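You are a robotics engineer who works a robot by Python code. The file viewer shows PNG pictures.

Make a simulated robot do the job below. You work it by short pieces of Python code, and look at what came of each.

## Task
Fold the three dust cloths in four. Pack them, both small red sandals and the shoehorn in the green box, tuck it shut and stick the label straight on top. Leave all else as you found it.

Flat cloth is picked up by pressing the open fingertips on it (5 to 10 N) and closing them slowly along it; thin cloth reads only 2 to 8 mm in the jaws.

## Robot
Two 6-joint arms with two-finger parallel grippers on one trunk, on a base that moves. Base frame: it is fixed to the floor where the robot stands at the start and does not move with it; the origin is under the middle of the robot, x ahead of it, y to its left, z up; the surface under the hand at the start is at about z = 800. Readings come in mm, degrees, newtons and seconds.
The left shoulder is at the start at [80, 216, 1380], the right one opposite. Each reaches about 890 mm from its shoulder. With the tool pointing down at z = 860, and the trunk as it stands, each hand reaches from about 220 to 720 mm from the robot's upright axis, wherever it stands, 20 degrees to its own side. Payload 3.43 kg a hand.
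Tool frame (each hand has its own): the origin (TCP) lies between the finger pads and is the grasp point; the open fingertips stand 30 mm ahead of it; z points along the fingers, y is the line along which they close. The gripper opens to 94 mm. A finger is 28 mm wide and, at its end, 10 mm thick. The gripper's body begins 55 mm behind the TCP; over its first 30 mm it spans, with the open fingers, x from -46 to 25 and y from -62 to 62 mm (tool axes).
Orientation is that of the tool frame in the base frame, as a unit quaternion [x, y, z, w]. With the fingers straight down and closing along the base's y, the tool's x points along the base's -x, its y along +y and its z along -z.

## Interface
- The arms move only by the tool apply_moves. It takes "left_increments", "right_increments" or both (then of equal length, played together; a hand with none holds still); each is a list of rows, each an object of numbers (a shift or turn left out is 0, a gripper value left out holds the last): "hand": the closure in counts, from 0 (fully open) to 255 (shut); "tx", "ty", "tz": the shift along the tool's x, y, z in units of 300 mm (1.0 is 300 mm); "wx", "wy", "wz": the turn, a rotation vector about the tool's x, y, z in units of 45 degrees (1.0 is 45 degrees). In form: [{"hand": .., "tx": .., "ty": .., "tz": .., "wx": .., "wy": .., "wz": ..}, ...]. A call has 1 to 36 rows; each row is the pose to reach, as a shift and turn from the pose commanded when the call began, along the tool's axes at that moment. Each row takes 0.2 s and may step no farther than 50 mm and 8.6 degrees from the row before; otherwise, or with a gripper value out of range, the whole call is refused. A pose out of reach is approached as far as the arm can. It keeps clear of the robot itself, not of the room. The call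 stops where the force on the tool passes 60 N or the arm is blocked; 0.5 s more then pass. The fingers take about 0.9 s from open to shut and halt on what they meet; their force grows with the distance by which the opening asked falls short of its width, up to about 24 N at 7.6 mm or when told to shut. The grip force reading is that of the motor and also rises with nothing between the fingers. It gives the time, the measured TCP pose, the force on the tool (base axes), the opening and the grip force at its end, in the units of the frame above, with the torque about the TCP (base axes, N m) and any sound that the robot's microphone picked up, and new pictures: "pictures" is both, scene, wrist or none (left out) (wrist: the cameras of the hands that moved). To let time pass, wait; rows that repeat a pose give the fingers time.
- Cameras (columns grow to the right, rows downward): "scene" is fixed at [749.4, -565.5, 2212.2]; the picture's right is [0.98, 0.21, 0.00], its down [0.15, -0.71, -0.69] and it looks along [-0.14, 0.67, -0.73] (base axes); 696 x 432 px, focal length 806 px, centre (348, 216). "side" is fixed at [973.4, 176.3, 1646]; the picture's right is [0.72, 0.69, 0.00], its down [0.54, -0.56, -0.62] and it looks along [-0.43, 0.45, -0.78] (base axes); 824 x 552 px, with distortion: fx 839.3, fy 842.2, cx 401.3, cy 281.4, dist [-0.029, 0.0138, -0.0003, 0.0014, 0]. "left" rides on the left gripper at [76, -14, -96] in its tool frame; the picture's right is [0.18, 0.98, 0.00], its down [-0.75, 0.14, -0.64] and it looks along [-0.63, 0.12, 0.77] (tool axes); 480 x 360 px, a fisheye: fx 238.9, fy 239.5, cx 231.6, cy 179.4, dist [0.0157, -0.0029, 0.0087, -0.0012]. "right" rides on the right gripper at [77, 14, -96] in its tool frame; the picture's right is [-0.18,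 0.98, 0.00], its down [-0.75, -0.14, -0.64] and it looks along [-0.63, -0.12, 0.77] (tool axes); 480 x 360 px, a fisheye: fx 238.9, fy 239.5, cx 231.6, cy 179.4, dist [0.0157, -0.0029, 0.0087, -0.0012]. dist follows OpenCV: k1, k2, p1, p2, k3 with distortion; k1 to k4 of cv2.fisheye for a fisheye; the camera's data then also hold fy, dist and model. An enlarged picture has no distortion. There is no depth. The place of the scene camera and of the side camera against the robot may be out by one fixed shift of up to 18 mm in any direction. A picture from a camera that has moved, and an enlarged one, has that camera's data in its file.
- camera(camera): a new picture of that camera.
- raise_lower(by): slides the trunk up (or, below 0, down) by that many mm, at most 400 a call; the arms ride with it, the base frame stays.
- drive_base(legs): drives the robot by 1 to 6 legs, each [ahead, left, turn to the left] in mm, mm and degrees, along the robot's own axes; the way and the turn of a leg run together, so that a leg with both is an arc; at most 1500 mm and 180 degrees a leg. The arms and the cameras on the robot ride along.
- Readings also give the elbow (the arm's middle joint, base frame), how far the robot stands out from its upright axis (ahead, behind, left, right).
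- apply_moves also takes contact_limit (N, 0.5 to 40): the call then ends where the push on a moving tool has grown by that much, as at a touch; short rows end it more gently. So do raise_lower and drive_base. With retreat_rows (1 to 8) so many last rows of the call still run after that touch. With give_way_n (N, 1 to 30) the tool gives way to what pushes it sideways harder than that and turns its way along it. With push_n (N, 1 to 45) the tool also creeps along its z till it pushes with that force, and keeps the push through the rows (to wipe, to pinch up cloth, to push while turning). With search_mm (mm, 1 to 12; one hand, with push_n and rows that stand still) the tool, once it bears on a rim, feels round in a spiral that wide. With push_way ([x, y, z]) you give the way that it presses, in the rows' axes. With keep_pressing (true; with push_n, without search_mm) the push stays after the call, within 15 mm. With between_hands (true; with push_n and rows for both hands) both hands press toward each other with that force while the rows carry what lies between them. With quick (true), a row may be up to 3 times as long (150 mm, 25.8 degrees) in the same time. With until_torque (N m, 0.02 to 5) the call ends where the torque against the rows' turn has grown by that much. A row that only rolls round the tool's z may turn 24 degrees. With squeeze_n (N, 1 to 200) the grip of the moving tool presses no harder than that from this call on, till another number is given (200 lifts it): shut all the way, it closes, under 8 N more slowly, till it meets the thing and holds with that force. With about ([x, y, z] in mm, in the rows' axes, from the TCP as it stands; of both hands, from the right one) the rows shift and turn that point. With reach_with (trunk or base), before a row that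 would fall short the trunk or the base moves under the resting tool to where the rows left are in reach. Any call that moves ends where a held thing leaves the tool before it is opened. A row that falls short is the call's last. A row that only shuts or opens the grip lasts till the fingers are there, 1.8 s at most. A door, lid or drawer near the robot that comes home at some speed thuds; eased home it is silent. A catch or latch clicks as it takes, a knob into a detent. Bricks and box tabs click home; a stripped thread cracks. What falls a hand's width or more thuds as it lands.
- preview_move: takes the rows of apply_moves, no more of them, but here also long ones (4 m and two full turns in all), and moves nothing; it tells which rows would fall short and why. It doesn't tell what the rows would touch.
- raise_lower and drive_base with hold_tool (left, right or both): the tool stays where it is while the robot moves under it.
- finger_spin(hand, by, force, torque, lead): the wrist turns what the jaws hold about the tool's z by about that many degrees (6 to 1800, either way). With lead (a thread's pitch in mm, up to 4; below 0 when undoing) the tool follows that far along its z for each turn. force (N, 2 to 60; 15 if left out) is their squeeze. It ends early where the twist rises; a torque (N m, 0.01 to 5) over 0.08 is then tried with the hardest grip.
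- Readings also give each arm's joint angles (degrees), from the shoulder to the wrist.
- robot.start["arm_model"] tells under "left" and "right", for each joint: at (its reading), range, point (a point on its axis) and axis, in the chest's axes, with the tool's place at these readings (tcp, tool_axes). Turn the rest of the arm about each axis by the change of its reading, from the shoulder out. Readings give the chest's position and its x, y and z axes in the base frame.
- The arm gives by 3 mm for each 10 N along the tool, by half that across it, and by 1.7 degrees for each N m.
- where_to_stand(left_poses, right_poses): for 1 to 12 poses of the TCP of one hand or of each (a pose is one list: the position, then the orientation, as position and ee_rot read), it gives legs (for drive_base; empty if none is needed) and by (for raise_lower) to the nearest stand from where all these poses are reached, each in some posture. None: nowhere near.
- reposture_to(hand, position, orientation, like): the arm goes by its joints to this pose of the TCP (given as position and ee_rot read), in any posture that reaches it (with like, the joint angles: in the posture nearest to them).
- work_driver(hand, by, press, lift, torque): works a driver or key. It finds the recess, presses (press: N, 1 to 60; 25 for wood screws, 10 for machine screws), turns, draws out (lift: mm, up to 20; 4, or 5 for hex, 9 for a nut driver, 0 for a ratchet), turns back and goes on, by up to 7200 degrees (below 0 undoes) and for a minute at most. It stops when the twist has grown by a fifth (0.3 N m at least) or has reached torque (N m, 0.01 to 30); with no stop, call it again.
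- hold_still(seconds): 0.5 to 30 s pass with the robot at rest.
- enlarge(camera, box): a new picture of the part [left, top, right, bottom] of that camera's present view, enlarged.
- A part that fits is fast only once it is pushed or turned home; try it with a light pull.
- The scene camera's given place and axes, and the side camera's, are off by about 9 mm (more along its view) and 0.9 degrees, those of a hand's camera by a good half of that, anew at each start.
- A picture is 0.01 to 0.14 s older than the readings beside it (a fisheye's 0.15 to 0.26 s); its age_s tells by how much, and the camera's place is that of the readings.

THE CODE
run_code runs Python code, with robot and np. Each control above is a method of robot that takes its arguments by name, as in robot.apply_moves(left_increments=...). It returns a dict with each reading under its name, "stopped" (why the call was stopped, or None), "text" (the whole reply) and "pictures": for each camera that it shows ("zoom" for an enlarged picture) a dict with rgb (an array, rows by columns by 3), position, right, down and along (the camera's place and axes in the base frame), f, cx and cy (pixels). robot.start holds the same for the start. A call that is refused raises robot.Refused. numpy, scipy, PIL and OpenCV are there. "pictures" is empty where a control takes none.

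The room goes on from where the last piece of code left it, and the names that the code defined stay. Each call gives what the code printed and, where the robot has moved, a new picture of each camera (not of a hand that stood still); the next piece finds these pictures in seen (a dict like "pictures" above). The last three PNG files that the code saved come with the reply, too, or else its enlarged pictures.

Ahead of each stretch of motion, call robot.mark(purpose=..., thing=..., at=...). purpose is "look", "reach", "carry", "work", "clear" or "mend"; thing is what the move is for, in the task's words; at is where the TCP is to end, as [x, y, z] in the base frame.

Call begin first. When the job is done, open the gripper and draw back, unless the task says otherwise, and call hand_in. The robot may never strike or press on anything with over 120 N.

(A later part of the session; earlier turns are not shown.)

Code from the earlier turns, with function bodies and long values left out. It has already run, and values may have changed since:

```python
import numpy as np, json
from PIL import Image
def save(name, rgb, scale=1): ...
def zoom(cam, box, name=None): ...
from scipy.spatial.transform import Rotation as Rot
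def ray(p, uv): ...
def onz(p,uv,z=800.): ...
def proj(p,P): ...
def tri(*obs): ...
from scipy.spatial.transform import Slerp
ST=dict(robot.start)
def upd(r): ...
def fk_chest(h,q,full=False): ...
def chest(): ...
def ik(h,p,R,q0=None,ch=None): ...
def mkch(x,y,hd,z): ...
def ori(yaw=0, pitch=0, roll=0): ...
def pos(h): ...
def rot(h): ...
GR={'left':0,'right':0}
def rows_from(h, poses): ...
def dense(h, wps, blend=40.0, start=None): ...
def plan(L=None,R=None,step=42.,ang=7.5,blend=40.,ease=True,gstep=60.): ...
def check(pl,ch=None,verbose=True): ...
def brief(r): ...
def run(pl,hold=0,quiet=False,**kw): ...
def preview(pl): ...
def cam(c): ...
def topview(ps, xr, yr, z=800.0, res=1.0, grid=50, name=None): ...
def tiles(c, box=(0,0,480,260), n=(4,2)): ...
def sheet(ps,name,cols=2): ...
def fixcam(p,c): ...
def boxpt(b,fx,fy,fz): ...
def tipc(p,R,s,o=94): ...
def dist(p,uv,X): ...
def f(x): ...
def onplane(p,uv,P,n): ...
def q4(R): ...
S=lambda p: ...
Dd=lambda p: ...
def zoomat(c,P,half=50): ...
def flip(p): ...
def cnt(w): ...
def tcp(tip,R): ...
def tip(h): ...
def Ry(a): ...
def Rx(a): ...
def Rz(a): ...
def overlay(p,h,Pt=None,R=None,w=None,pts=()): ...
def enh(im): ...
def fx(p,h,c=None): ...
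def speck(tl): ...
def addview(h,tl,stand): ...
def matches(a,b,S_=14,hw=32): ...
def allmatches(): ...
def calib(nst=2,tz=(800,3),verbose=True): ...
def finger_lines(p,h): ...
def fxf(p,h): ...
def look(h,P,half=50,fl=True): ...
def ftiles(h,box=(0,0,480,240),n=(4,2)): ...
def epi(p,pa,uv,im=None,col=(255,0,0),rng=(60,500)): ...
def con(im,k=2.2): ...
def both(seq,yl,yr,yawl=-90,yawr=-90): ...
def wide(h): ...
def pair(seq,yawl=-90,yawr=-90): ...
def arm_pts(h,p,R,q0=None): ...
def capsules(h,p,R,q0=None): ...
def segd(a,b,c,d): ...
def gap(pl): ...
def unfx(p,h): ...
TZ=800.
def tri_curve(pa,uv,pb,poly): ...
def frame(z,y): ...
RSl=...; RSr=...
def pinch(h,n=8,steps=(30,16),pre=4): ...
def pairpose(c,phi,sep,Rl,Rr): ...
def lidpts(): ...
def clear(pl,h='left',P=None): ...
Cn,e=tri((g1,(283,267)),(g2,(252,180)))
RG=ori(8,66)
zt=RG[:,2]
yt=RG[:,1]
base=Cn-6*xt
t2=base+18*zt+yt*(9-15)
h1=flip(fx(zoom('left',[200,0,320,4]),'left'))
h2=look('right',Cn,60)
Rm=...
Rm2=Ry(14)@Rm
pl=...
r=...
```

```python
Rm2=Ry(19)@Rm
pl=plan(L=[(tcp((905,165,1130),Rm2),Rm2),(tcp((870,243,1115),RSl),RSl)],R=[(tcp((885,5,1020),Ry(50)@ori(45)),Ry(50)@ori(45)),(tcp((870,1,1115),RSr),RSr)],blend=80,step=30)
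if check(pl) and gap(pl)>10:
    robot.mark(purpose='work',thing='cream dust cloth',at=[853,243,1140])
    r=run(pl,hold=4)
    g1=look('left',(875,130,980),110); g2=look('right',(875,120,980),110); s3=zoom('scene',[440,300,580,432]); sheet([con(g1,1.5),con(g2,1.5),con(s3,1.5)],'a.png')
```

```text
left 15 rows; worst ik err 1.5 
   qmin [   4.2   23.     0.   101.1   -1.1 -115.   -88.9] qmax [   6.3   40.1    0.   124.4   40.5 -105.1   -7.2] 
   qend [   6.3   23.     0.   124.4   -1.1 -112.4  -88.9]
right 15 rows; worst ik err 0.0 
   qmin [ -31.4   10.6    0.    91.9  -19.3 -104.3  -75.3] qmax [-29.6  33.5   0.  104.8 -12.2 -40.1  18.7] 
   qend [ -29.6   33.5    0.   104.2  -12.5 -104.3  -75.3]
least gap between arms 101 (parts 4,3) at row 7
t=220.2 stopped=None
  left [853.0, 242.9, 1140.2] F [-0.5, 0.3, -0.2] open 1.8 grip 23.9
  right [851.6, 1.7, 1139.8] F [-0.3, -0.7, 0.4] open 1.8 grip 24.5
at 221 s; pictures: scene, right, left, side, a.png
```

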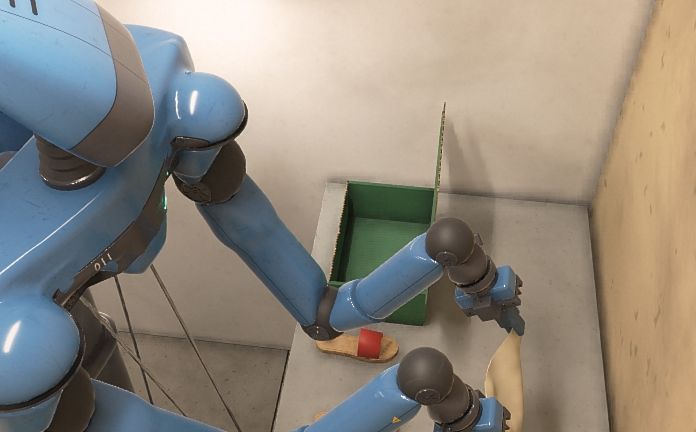

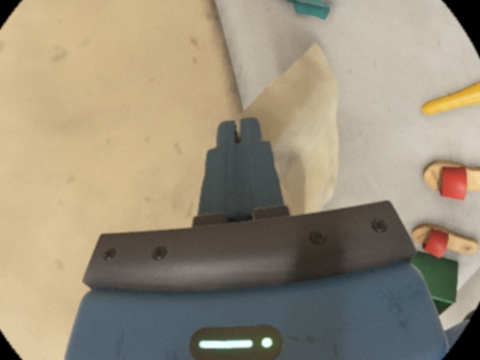

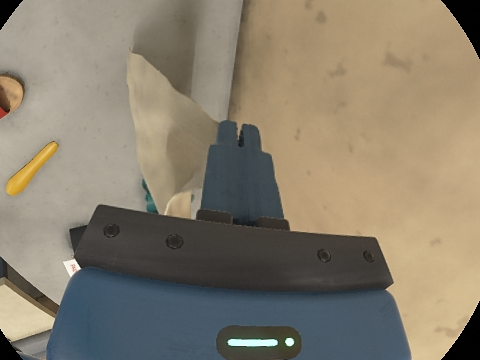

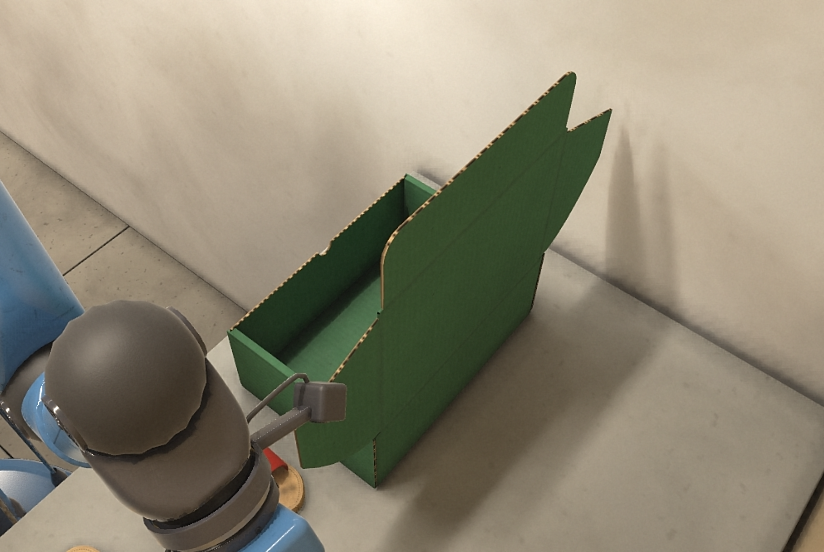

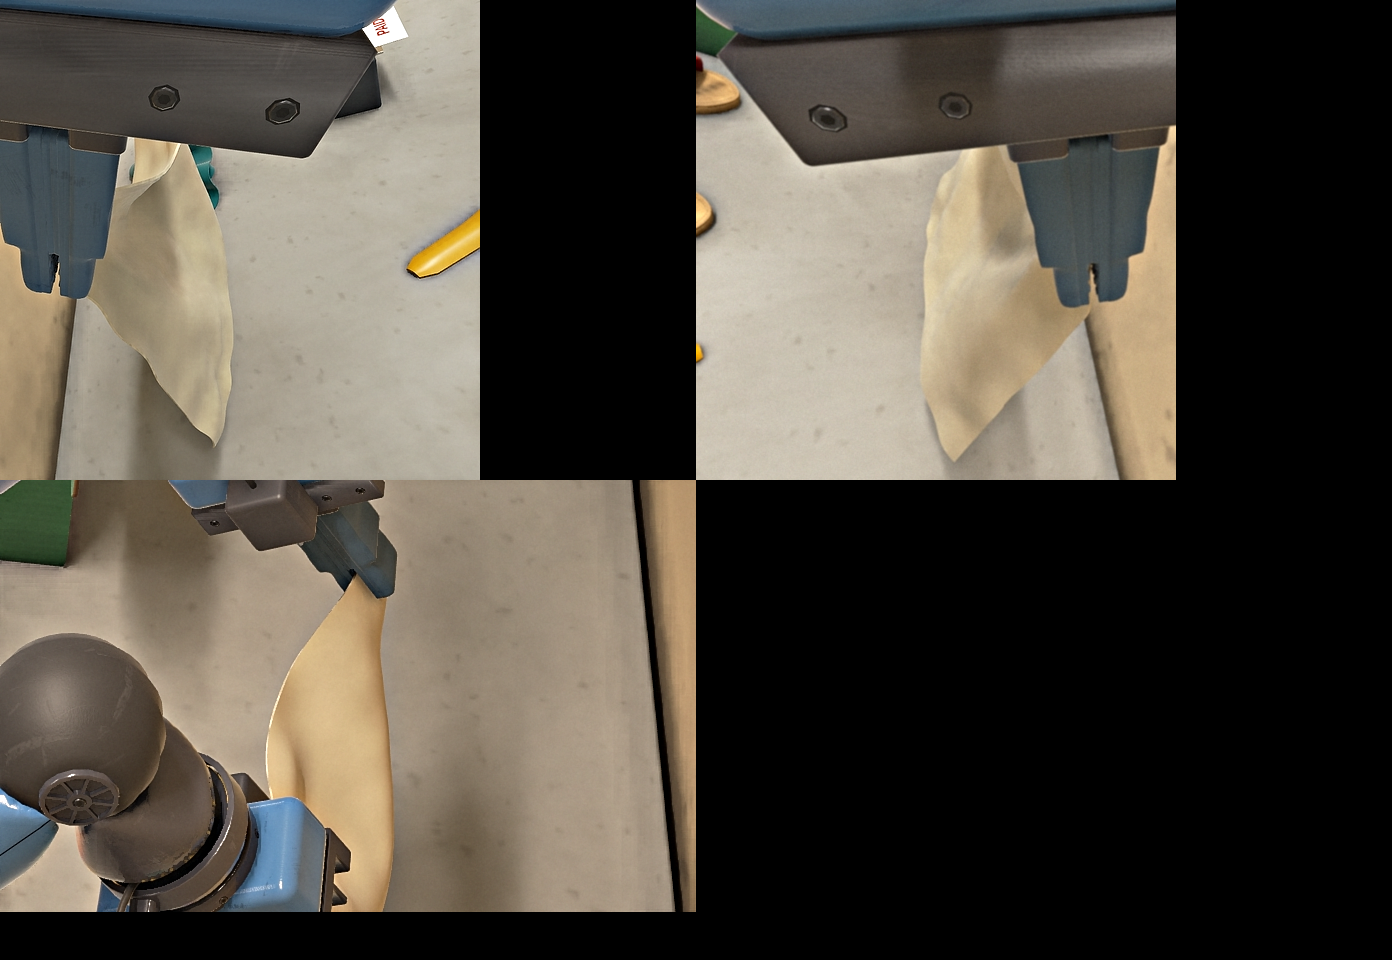

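```python
def tryp(tl_,Rl,tr_,Rr):
    ql,el=ik('left',tcp(tl_,Rl),Rl,[0,30,0,60,0,-90,0]); qr,er=ik('right',tcp(tr_,Rr),Rr,[-30,30,0,60,0,-90,30])
    jl,jr=ST['left_joint angles'],ST['right_joint angles']; ST['left_joint angles']=list(ql); ST['right_joint angles']=list(qr)
    pl={'left':[(tcp(tl_,Rl),Rl,0)],'right':[(tcp(tr_,Rr),Rr,0)]}
    print('  L',ql,round(el),' R',qr,round(er)); gap(pl); clear(pl)
    ST['left_joint angles'],ST['right_joint angles']=jl,jr
print('start'); tryp((876,40,802),ori(0),(765,35,815),Rx(25)@Ry(28)@ori(0)); tryp((876,40,802),ori(0),(765,35,815),Rx(15)@Ry(35)@ori(0))
print('mid'); tryp((876,150,915),Rx(-10)@ori(0),(765,150,915),Rx(15)@Ry(30)@ori(0))
print('end')
for a,b,c in [(-20,0,30),(-20,10,30),(-20,20,30),(-30,5,30),(0,20,30)]:
    print(a,b,c); tryp((876,255,812),Rx(a)@ori(0),(765,255,812),Rx(b)@Ry(c)@ori(0))
```

```text
start
  L [-14.4  37.8   0.   44.5  -0.  -82.4  22.5] 0  R [-26.5   3.4   0.   90.3  13.9 -59.3  21.3] 0
least gap between arms 13 (parts 6,5) at row 0
left arm to obstacle: 172 (part 1, row 0)
  L [-14.4  37.8   0.   44.5  -0.  -82.4  22.5] 0  R [-33.3   2.    0.   91.5  -3.6 -56.   30.9] 0
least gap between arms 19 (parts 6,5) at row 0
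left arm to obstacle: 172 (part 1, row 0)
mid
  L [   1.1   29.3    0.    79.1   10.4 -106.9   10.2] 0  R [-45.6  15.2   0.   94.5  -7.4 -77.3  41. ] 0
least gap between arms 6 (parts 1,3) at row 0
left arm to obstacle: 89 (part 1, row 0)
end
-20 0 30
  L [ 17.   29.1   0.   59.   19.8 -91.2  -8.9] 0  R [-58.7  37.    0.   42.  -26.  -61.5  59.6] 0
least gap between arms -30 (parts 1,1) at row 0
left arm to obstacle: -14 (part 1, row 0)
-20 10 30
  L [ 17.   29.1   0.   59.   19.8 -91.2  -8.9] 0  R [-56.2  30.2   0.   53.4 -18.8 -57.4  57.3] 0
least gap between arms -2 (parts 1,1) at row 0
left arm to obstacle: -14 (part 1, row 0)
-20 20 30
  L [ 17.   29.1   0.   59.   19.8 -91.2  -8.9] 0  R [-53.6  25.2   0.   60.  -11.  -51.1  55.2] 0
least gap between arms 32 (parts 1,1) at row 0
left arm to obstacle: -14 (part 1, row 0)
-30 5 30
  L [ 20.9  31.4   0.   51.9  29.2 -90.5 -14.4] 0  R [-57.5  33.3   0.   48.5 -22.4 -59.8  58.3] 0
least gap between arms 1 (parts 1,1) at row 0
left arm to obstacle: -39 (part 1, row 0)
0 20 30
  L [  8.1  27.5   0.   64.2  -0.  -91.7   0. ] 0  R [-53.6  25.2   0.   60.  -11.  -51.1  55.2] 0
least gap between arms -6 (parts 1,1) at row 0
left arm to obstacle: 41 (part 1, row 0)
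at 221 s; pictures: none, as the robot has not moved
```

```python
seq=[(800,1102,36),(730,1082,37),(767,1052,35),(852,997,33),(937,937,32)]
pl=plan(**both(seq,251,-7,-90,90),step=24,blend=20)
if check(pl,verbose=False):
    robot.mark(purpose='work',thing='cream dust cloth',at=[921,251,962])
    r=run(pl)
    tl=wide('left'); tr=wide('right')
    topview(tl,(700,1000),(-100,330),z=TZ+1,res=.6,name='a.png'); topview(tr,(700,1000),(-100,330),z=TZ+1,res=.6,name='b.png')
```

```text
t=224.7 stopped=None
  left [921.5, 251.0, 962.3] F [-0.1, -0.1, -1.4] open 1.8 grip 24.2
  right [921.7, -7.4, 962.9] F [1.1, -0.6, 1.6] open 1.8 grip 24.1
at 225 s; pictures: scene, right, left, side, a.png, b.png
```

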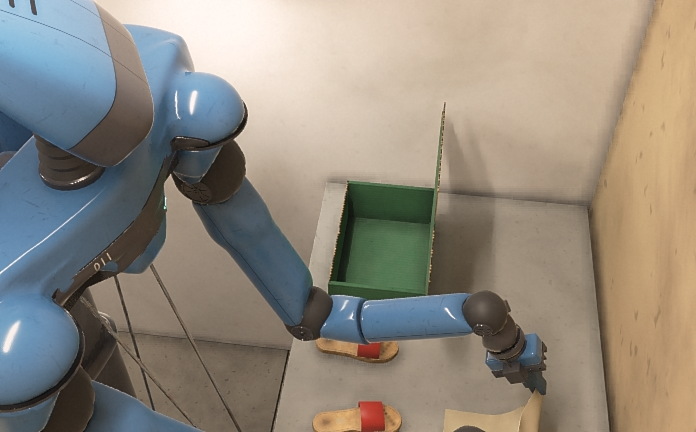

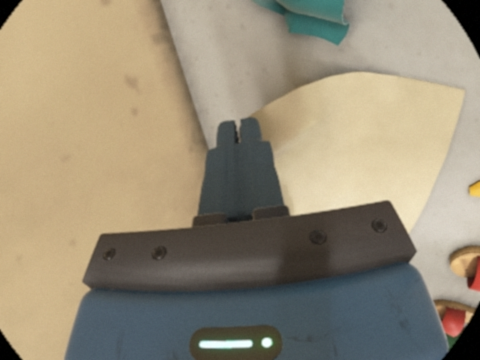

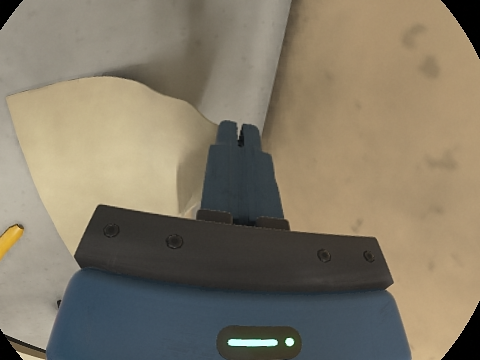

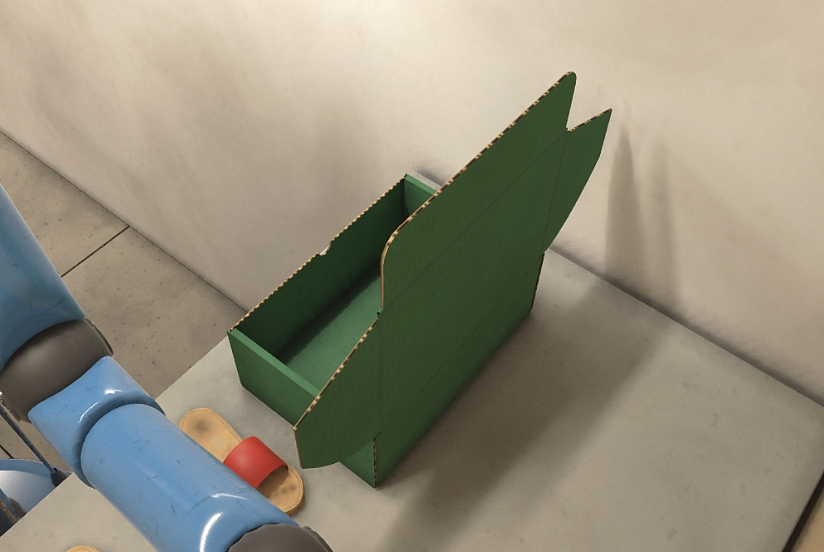

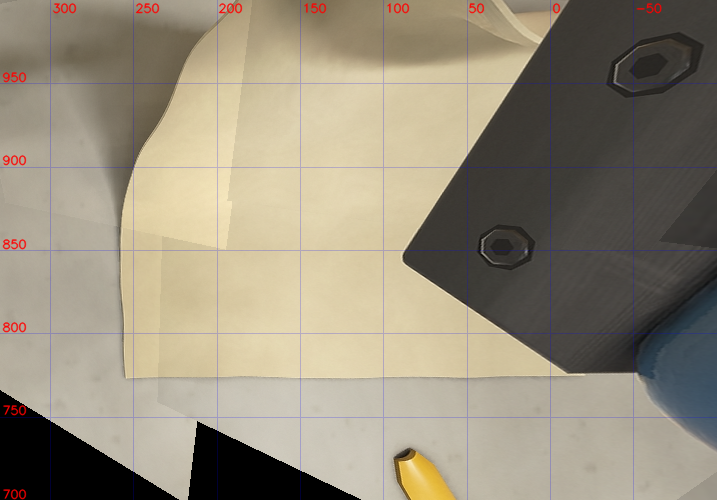

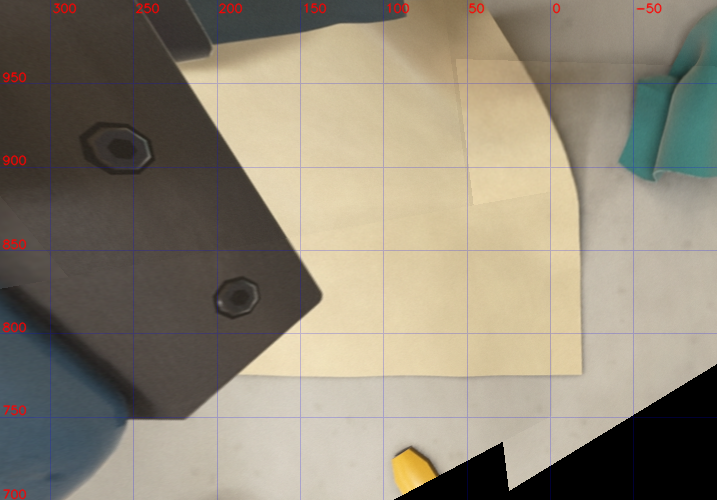

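```python
seq=[((918,252,890),(918,-10,890),30),((855,252,843),(855,-12,843),25),((792,252,812),(792,-13,812),20)]
pl=plan(**pair(seq,-90,90),step=20,blend=25)
if check(pl,verbose=False):
    robot.mark(purpose='work',thing='cream dust cloth',at=[782,252,840])
    r=run(pl)
    h1=look('left',(800,245,805),70); h2=look('right',(800,-5,805),70); sheet([con(h1,1.5),con(h2,1.5)],'a.png')
    tl=wide('left'); tr=wide('right')
    a=topview(tl,(740,940),(160,300),z=TZ+1,res=.33,grid=20,name='b.png'); b=topview(tr,(740,940),(-60,80),z=TZ+1,res=.33,grid=20,name='c.png')
    save('b.png',np.hstack([np.array(Image.open('b.png')),np.array(Image.open('c.png'))])); import os; os.remove('c.png')
```

```text
t=227.5 stopped=None
  left [780.3, 251.9, 841.7] F [0.9, -0.9, 0.4] open 1.8 grip 23.5
  right [781.5, -13.3, 841.9] F [1.1, -0.2, 4.4] open 2.1 grip 24.1
at 228 s; pictures: scene, right, left, side, a.png, b.png
```

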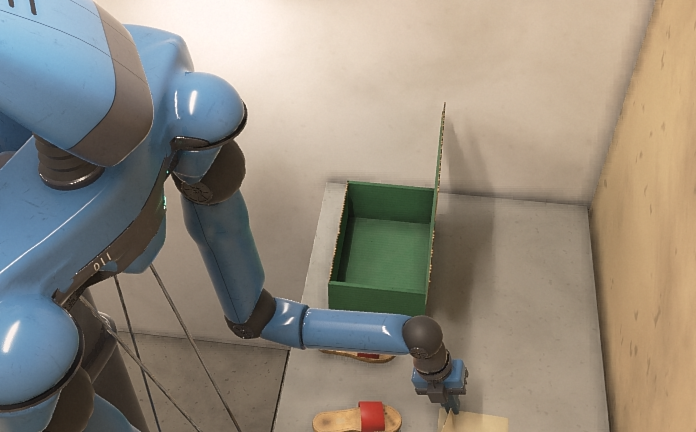

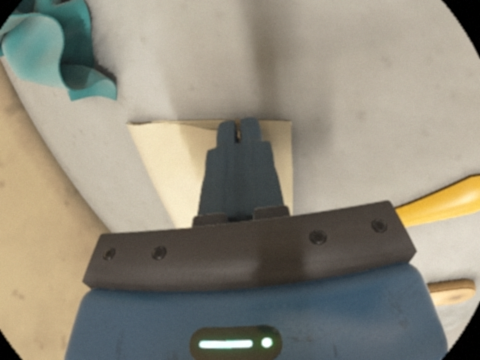

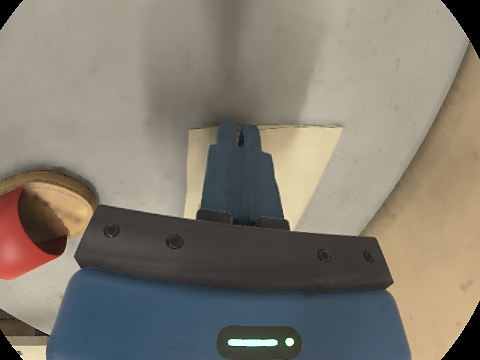

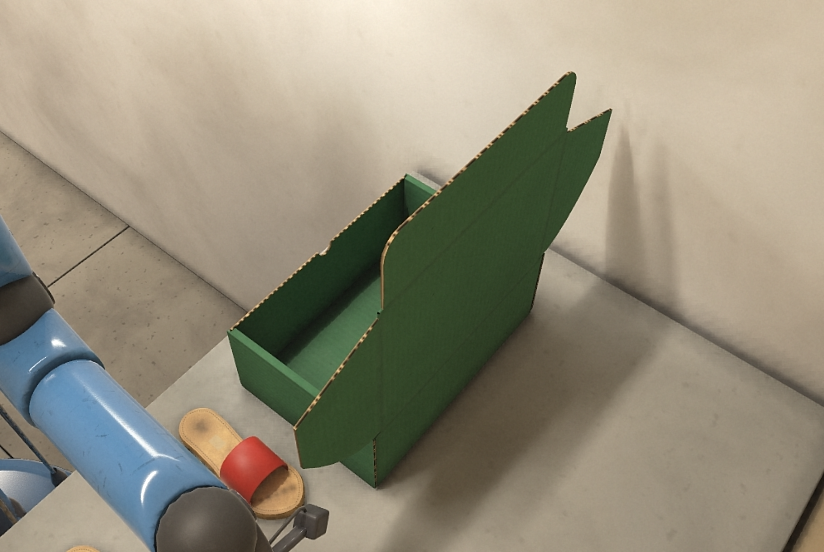

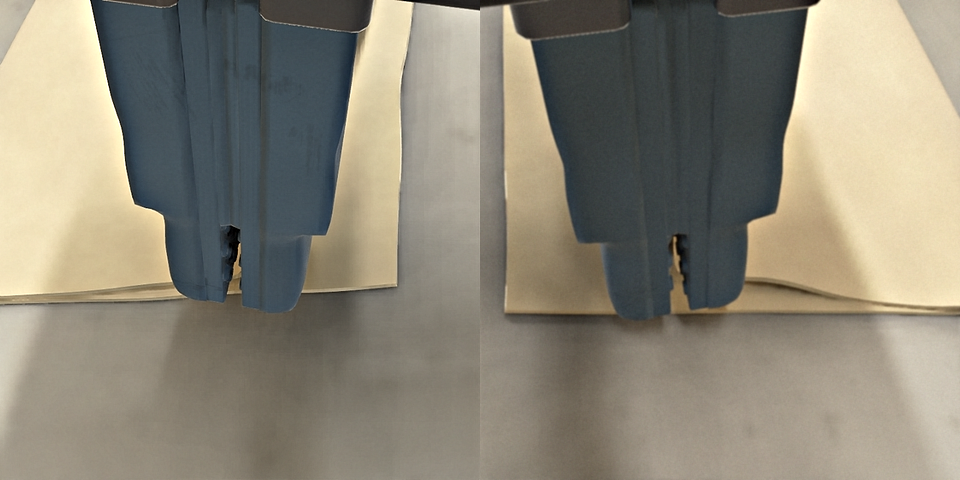

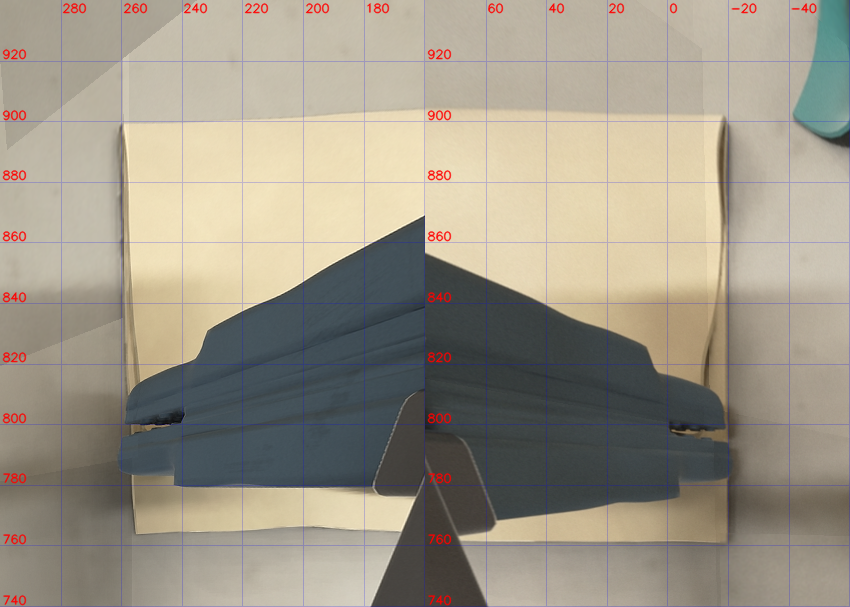

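```python
import time
print(brief(ST) if False else '')
print(pos('left'),pos('right'),tip('left'),tip('right'),GR)
```

```text
[780.3 251.9 841.7] [781.5 -13.3 841.9] [790.4 251.8 813.4] [791.9 -13.1 813.8] {'left': 255.0, 'right': 255.0}
at 228 s; pictures: none, as the robot has not moved
```

```python
robot.mark(purpose='work',thing='cream dust cloth, first fold',at=list(tcp((780,252,809),Ry(20)@ori(-90))))
d=pair([((780,252,809),(777,-13,809),20)],-90,90)
pl=plan(**d,ease=False); print(len(pl['left']))
r=run(pl,hold=1)
a=look('left',(765,255,803),45); b=look('right',(763,-18,803),45)
sheet([a['rgb'],b['rgb']],'a.png')
topview([Dd((0,0,824,552)) if False else Dd(cam('side'))],(700,950),(-60,330),803,0.5,50,'b.png')
```

```text
1
t=228.4 stopped=None
  left [769.8, 252.2, 839.3] F [0.2, 0.3, 5.6] open 1.8 grip 23.2
  right [767.0, -13.3, 838.0] F [-0.3, -1.0, 5.1] open 2.4 grip 24.1
at 228 s; pictures: scene, right, left, side, a.png, b.png
```

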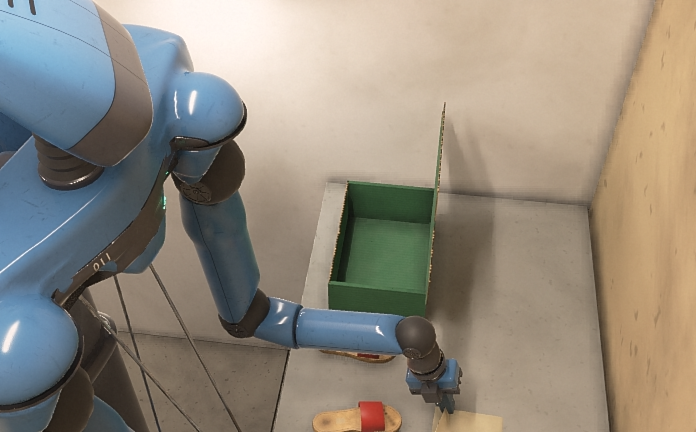

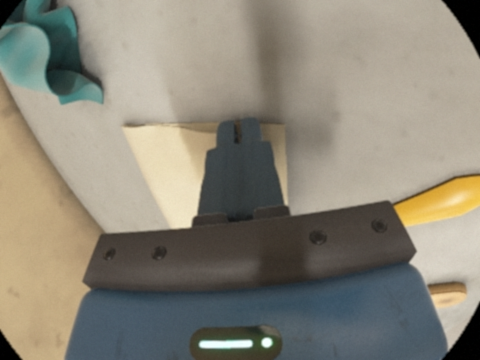

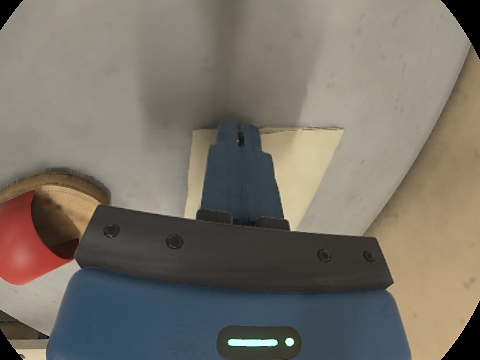

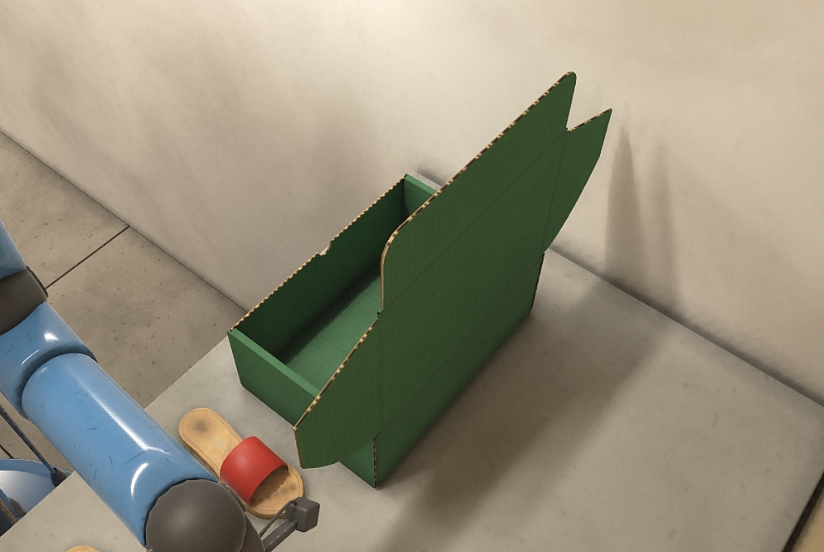

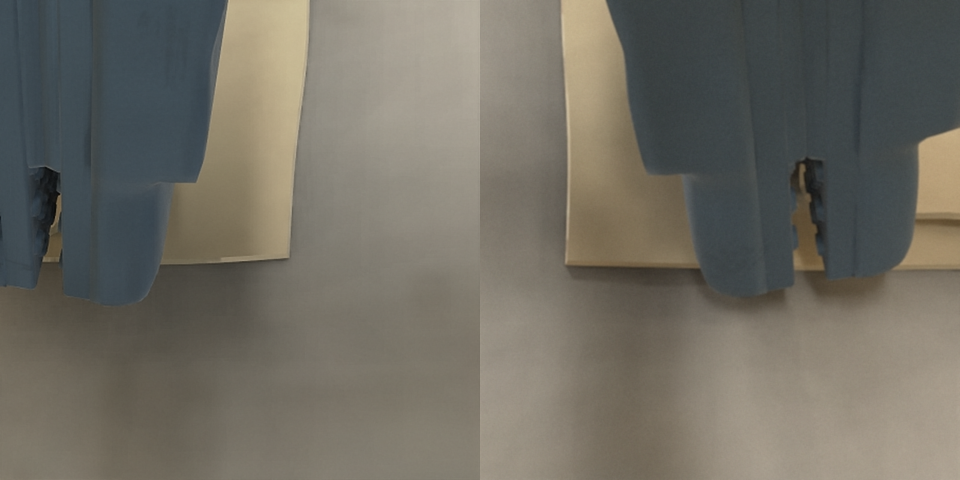

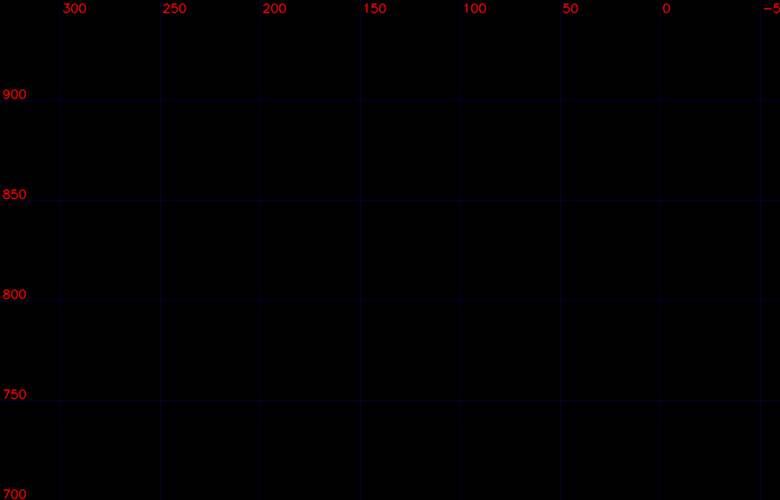

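```python
robot.mark(purpose='clear',thing='cream dust cloth',at=list(pos('left')+[0,0,50]))
pl={h:[(pos(h),rot(h),cnt(18))]*3+[(pos(h)+[0,0,dz],rot(h),cnt(18)) for dz in (10,30,50)] for h in ('left','right')}
r=run(pl,hold=0)
tl=wide('left'); tr=wide('right')
topview(tl,(720,940),(80,300),803,0.4,20,'a.png'); topview(tr,(720,940),(-60,160),803,0.4,20,'b.png')
```

```text
t=231.1 stopped=None
  left [770.1, 252.4, 887.0] F [1.9, 0.1, -0.9] open 18.0 grip 0.0
  right [766.4, -13.1, 885.6] F [1.3, -0.9, -0.8] open 18.3 grip 0.1
at 231 s; pictures: scene, right, left, side, a.png, b.png
```

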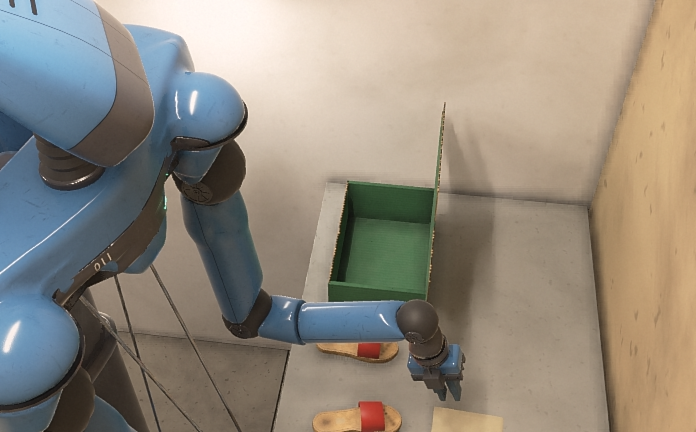

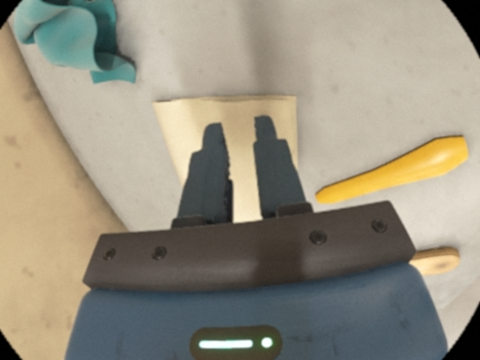

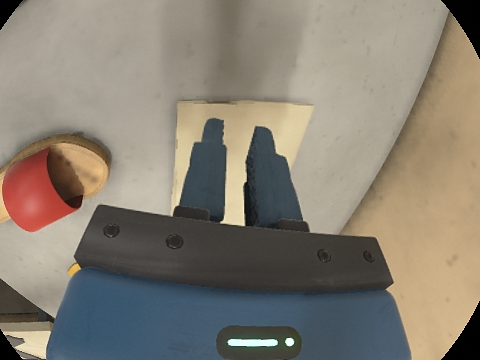

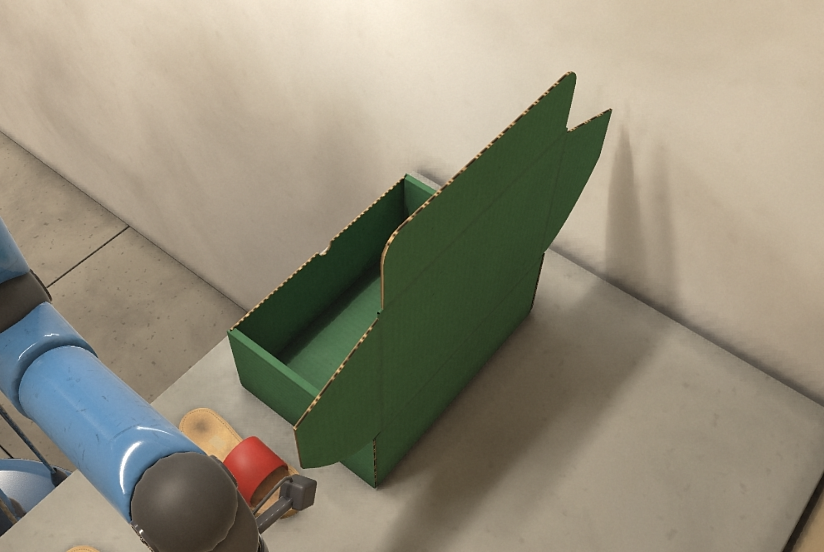

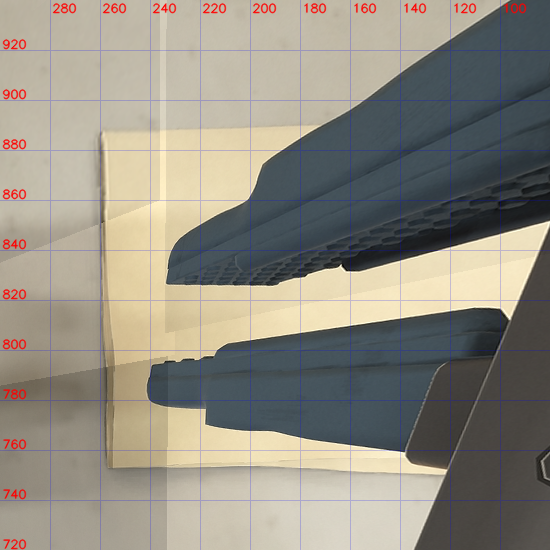

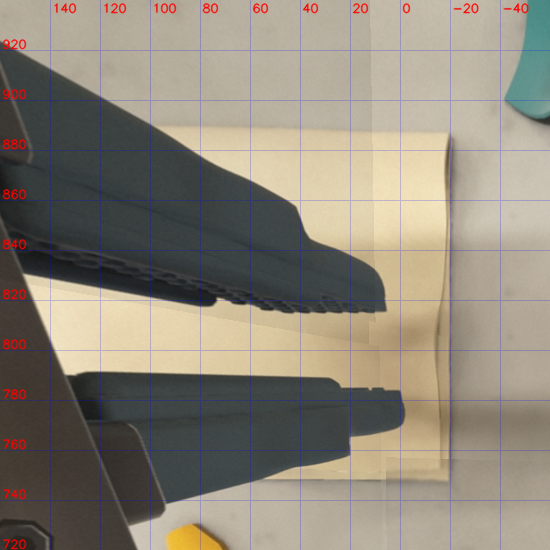

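```python
a=look('right',(765,-8,803),35); b=look('right',(870,-8,803),35); c=look('left',(770,245,803),35); d=look('left',(870,245,803),35)
sheet([con(a['rgb'],2),con(b['rgb'],2)],'a.png'); sheet([con(c['rgb'],2),con(d['rgb'],2)],'b.png')
topview([a,b],(730,910),(-40,40),803,0.2,10,'c.png')
print(ST['left_joint angles'],ST['right_joint angles'])
```

```text
[7.5, -1.2, 0.0, 109.4, -0.5, -88.2, -89.7] [-29.7, 12.5, 0.0, 92.3, -7.0, -86.3, -69.4]
at 231 s; pictures: a.png, b.png, c.png
```

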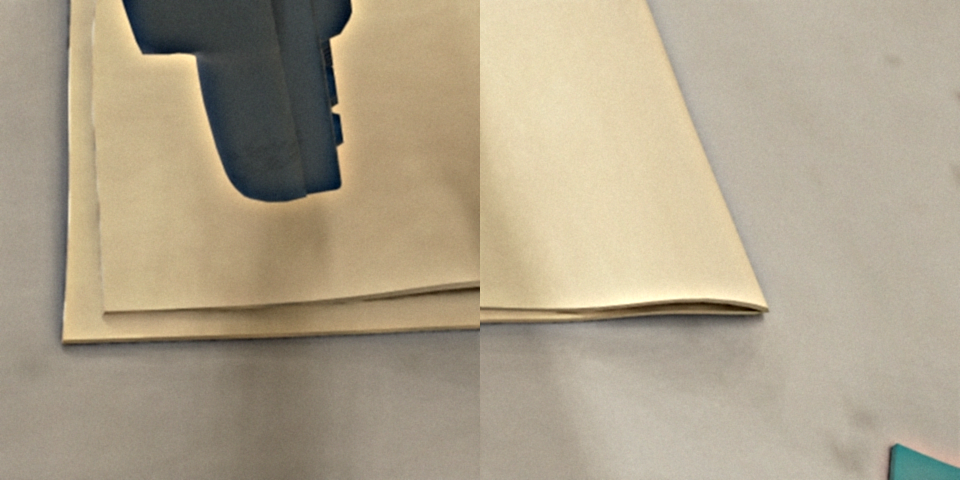

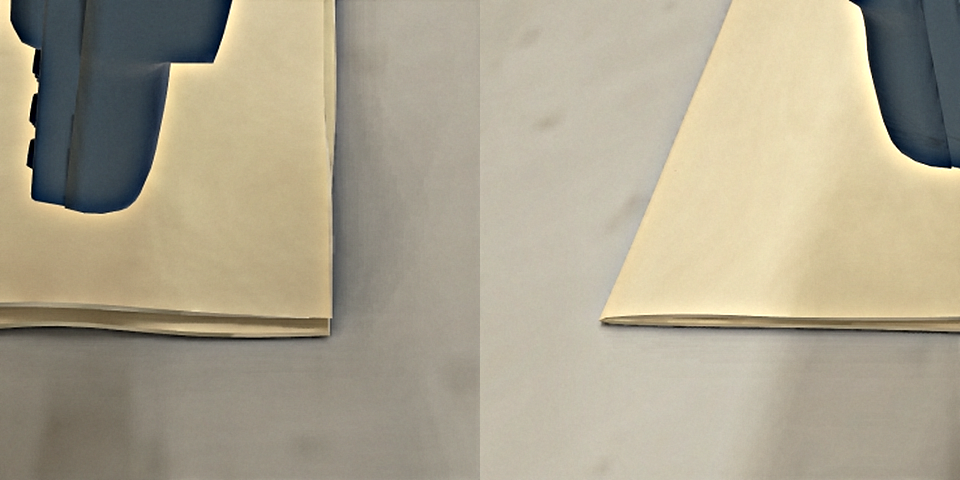

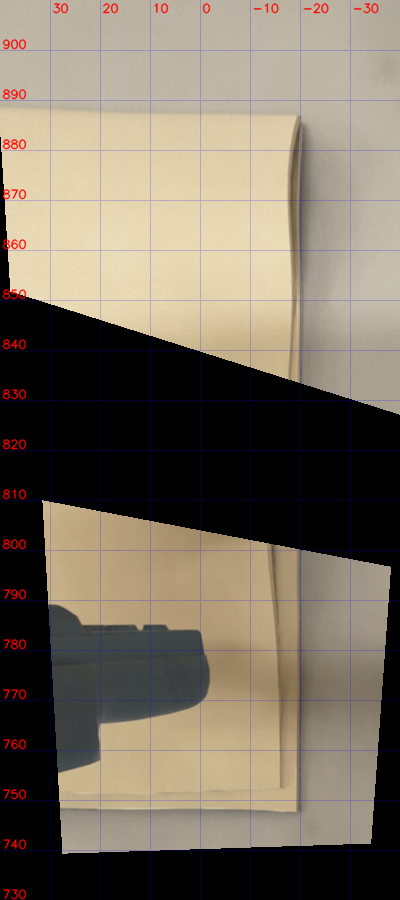

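```python
a=look('right',(925,-55,805),45); b=look('right',(950,-110,830),60)
sheet([con(a['rgb'],2),con(b['rgb'],2)],'a.png')
c=look('right',(820,-17,803),40); d=look('left',(820,257,803),40)
sheet([con(c['rgb'],3),con(d['rgb'],3)],'b.png')
print(a['rgb'].shape)
```

```text
(480, 480, 3)
at 231 s; pictures: a.png, b.png
```

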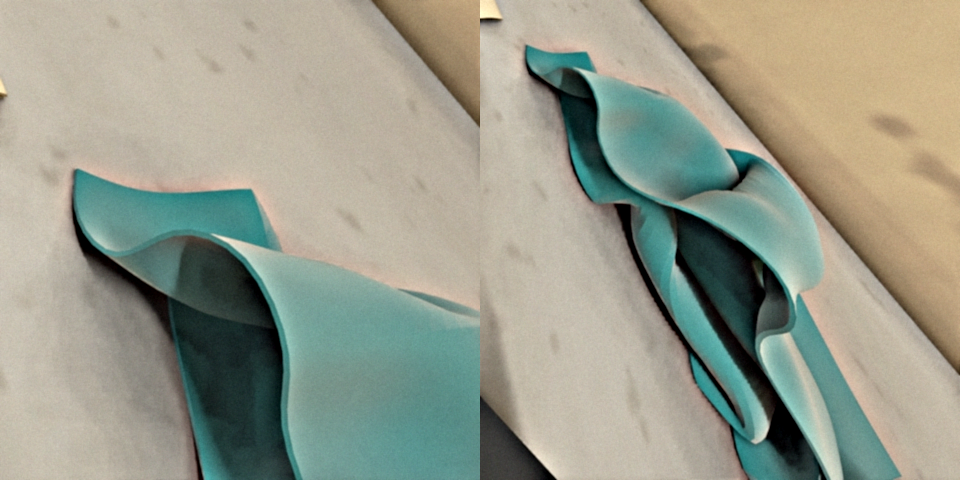

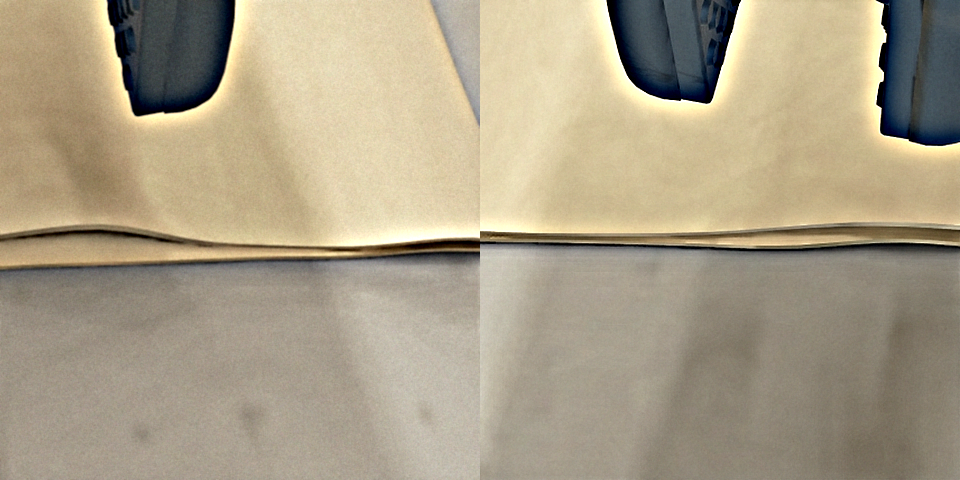

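```python
print(chest()[0])
c0,R0=chest()
def withtrunk(dz,f):
    old=list(ST['chest position']); ST['chest position']=[old[0],old[1],old[2]+dz]
    try: f()
    finally: ST['chest position']=old
def t():
    print('wait'); tryp((764,4,802),Rx(2)@ori(0),(890,-90,880),Ry(10)@ori(178))
    print('wait2'); tryp((764,4,802),Rx(2)@ori(0),(895,-40,880),Rx(15)@Ry(10)@ori(178))
    print('pinch'); tryp((764,10,818),Rx(-24)@Ry(12)@ori(0),(874,4,802),ori(178))
for dz in (0,-40,-80):
    print('dz',dz); withtrunk(dz,t)
```

```text
[ 247.8   53.3 1379.2]
dz 0
wait
  L [-24.4  20.7   0.   72.9  -1.7 -94.7  32.4] 0  R [-11.   35.6   0.   60.9   4.9 -86.4 172. ] 80
least gap between arms 22 (parts 2,3) at row 0
left arm to obstacle: 216 (part 1, row 0)
wait2
  L [-24.4  20.7   0.   72.9  -1.7 -94.7  32.4] 0  R [-12.6  62.8   0.    2.   22.3 -59.  172. ] 59
least gap between arms 20 (parts 2,3) at row 0
left arm to obstacle: 216 (part 1, row 0)
pinch
  L [-14.8   5.1   0.   92.7  17.  -77.1  24.8] 0  R [-17.9  57.8   0.    2.   14.1 -57.5 172. ] 97
least gap between arms 31 (parts 5,5) at row 0
left arm to obstacle: 171 (part 1, row 0)
dz -40
wait
  L [ -24.4   20.8    0.    80.    -1.7 -101.9   32.2] 0  R [-11.4  35.8   0.   68.1   3.4 -93.8 172. ] 82
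least gap between arms 22 (parts 2,3) at row 0
left arm to obstacle: 216 (part 1, row 0)
wait2
  L [ -24.4   20.8    0.    80.    -1.7 -101.9   32.2] 0  R [-12.3  66.2   0.    2.   22.  -63.9 172. ] 73
least gap between arms 20 (parts 2,3) at row 0
left arm to obstacle: 216 (part 1, row 0)
pinch
  L [-14.8   5.6   0.   99.3  16.7 -83.9  26.9] 0  R [-17.8  61.1   0.    2.   13.2 -62.5 172. ] 101
least gap between arms 31 (parts 5,5) at row 0
left arm to obstacle: 171 (part 1, row 0)
dz -80
wait
  L [ -24.4   21.7    0.    85.9   -1.8 -108.6   32. ] 0  R [ -11.9   37.1    0.    73.6    1.7 -100.5  172. ] 83
least gap between arms 22 (parts 2,3) at row 0
left arm to obstacle: 216 (part 1, row 0)
wait2
  L [ -24.4   21.7    0.    85.9   -1.8 -108.6   32. ] 0  R [-10.   43.3   0.   56.2  20.  -90.9 172. ] 94
least gap between arms 20 (parts 2,3) at row 0
left arm to obstacle: 216 (part 1, row 0)
pinch
  L [-14.8   6.9   0.  105.   16.6 -90.7  28.9] 0  R [-17.8  64.5   0.    2.   12.3 -67.4 172. ] 107
least gap between arms 31 (parts 5,5) at row 0
left arm to obstacle: 171 (part 1, row 0)
at 231 s; pictures: none, as the robot has not moved
```

```python
def tryp(tl_,Rl,tr_,Rr,rl=None,rr=None):
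    def best(h,t_,R_,r0):
        out=[]
        for r_ in ([r0] if r0 is not None else [-150,-60,30,120]):
            q0=[0,30,0,60,0,-90,r_] if h=='left' else [-20,30,0,60,0,-90,r_]
            q,e=ik(h,tcp(t_,R_),R_,q0); out.append((round(e),abs(q[6]-ST[h+'_joint angles'][6]),list(q)))
        e,_,q=min(out); return np.array(q),e
    ql,el=best('left',tl_,Rl,rl); qr,er=best('right',tr_,Rr,rr)
    jl,jr=ST['left_joint angles'],ST['right_joint angles']; ST['left_joint angles']=list(ql); ST['right_joint angles']=list(qr)
    pl={'left':[(tcp(tl_,Rl),Rl,0)],'right':[(tcp(tr_,Rr),Rr,0)]}
    print('  L',ql.round(0),el,' R',qr.round(0),er,end=' | ')
    try: gap(pl); clear(pl)
    finally: ST['left_joint angles'],ST['right_joint angles']=jl,jr
def t():
    print('wait'); tryp((764,4,802),Rx(2)@ori(0),(890,-90,880),Ry(10)@ori(178))
    print('pinch'); tryp((764,10,818),Rx(-24)@Ry(12)@ori(0),(874,4,802),ori(178))
for dz in (0,-40,-80):
    print('dz',dz); withtrunk(dz,t)
```

```text
dz 0
wait
  L [-24.  21.   0.  73.  -2. -95.  32.] 0  R [ -17.   35.    0.   63.   -1.  -88. -170.] 0 | least gap between arms 22 (parts 1,1) at row 0
left arm to obstacle: 216 (part 1, row 0)
pinch
  L [-15.   5.   0.  93.  17. -77.  25.] 0  R [ -25.   55.    0.   12.   -0.  -66. -161.] 9 | least gap between arms 31 (parts 5,5) at row 0
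left arm to obstacle: 171 (part 1, row 0)
dz -40
wait
  L [ -24.   21.    0.   80.   -2. -102.   32.] 0  R [ -17.   36.    0.   69.   -1.  -95. -170.] 0 | least gap between arms 17 (parts 1,1) at row 0
left arm to obstacle: 216 (part 1, row 0)
pinch
  L [-15.   6.   0.  99.  17. -84.  27.] 0  R [ -25.   49.    0.   31.   -0.  -80. -161.] 0 | least gap between arms 31 (parts 5,5) at row 0
left arm to obstacle: 171 (part 1, row 0)
dz -80
wait
  L [ -24.   22.    0.   86.   -2. -109.   32.] 0  R [ -17.   37.    0.   74.   -1. -101. -170.] 0 | least gap between arms 12 (parts 1,1) at row 0
left arm to obstacle: 216 (part 1, row 0)
pinch
  L [-15.   7.   0. 105.  17. -91.  29.] 0  R [ -25.   46.    0.   44.   -0.  -90. -161.] 0 | least gap between arms 29 (parts 3,1) at row 0
left arm to obstacle: 171 (part 1, row 0)
at 231 s; pictures: none, as the robot has not moved
```

```python
RL2=Rx(2)@ori(0); RW=Ry(10)@ori(178)
robot.mark(purpose='reach',thing='cream dust cloth, right end for the second fold',at=list(tcp((762,3.7,803),RL2)))
pl=plan(L=[(tcp((772,150,885),Ry(8)@ori(-50)),Ry(8)@ori(-50),cnt(30)),(tcp((762,3.7,875),RL2),RL2,cnt(42))],
        R=[(tcp((850,-80,925),Ry(15)@ori(134)),Ry(15)@ori(134),cnt(30)),(tcp((895,-100,940),RW),RW,cnt(38))],ang=8.2)
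ok=check(pl); g=gap(pl); clear(pl)
if ok and g>10:
    r=run(pl); r=upd(robot.raise_lower(by=-50)); brief(r)
    a=look('left',(758,-15,803),30); b=look('right',(765,0,803),45)
    sheet([con(a['rgb'],2),con(b['rgb'],2)],'a.png')
    topview([look('left',(765,0,803),45)],(730,800),(-40,40),802,0.125,10,'b.png'); print(tip('left'),tip('right'))
```

```text
left 13 rows; worst ik err 0.0 
   qmin [ -24.5   -0.5    0.    85.3   -3.7 -108.   -84.5] qmax [  5.9  21.2   0.  109.3  -1.3 -89.8  32.2] 
   qend [ -24.5   21.2    0.    85.3   -1.8 -107.6   32.2]
right 13 rows; worst ik err 0.0 
   qmin [ -28.5   13.5    0.    70.1   -6.4  -97.5 -171. ] qmax [-15.5  37.1   0.   92.1  -1.2 -87.4 -74.6] 
   qend [ -15.5   37.1    0.    70.1   -1.3  -97.3 -171. ]
least gap between arms 16 (parts 1,1) at row 12
left arm to obstacle: 6 (part 6, row 0)
t=234.4 stopped=None
  left [763.4, 2.1, 905.7] F [0.3, 0.7, -0.2] open 40.8 grip 0.0
  right [890.4, -100.6, 969.3] F [0.0, -1.8, -0.3] open 36.3 grip 0.0
t=235.6 stopped=None
  left [762.6, 2.0, 856.2] F [1.8, 0.5, 0.1] open 40.8 grip 0.1
  right [889.6, -100.9, 919.7] F [-0.6, -0.9, 0.2] open 36.3 grip 0.0
[762.6   3.  826.2] [ 894.7 -100.9  890.1]
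at 236 s; pictures: scene, right, left, side, a.png, b.png
```

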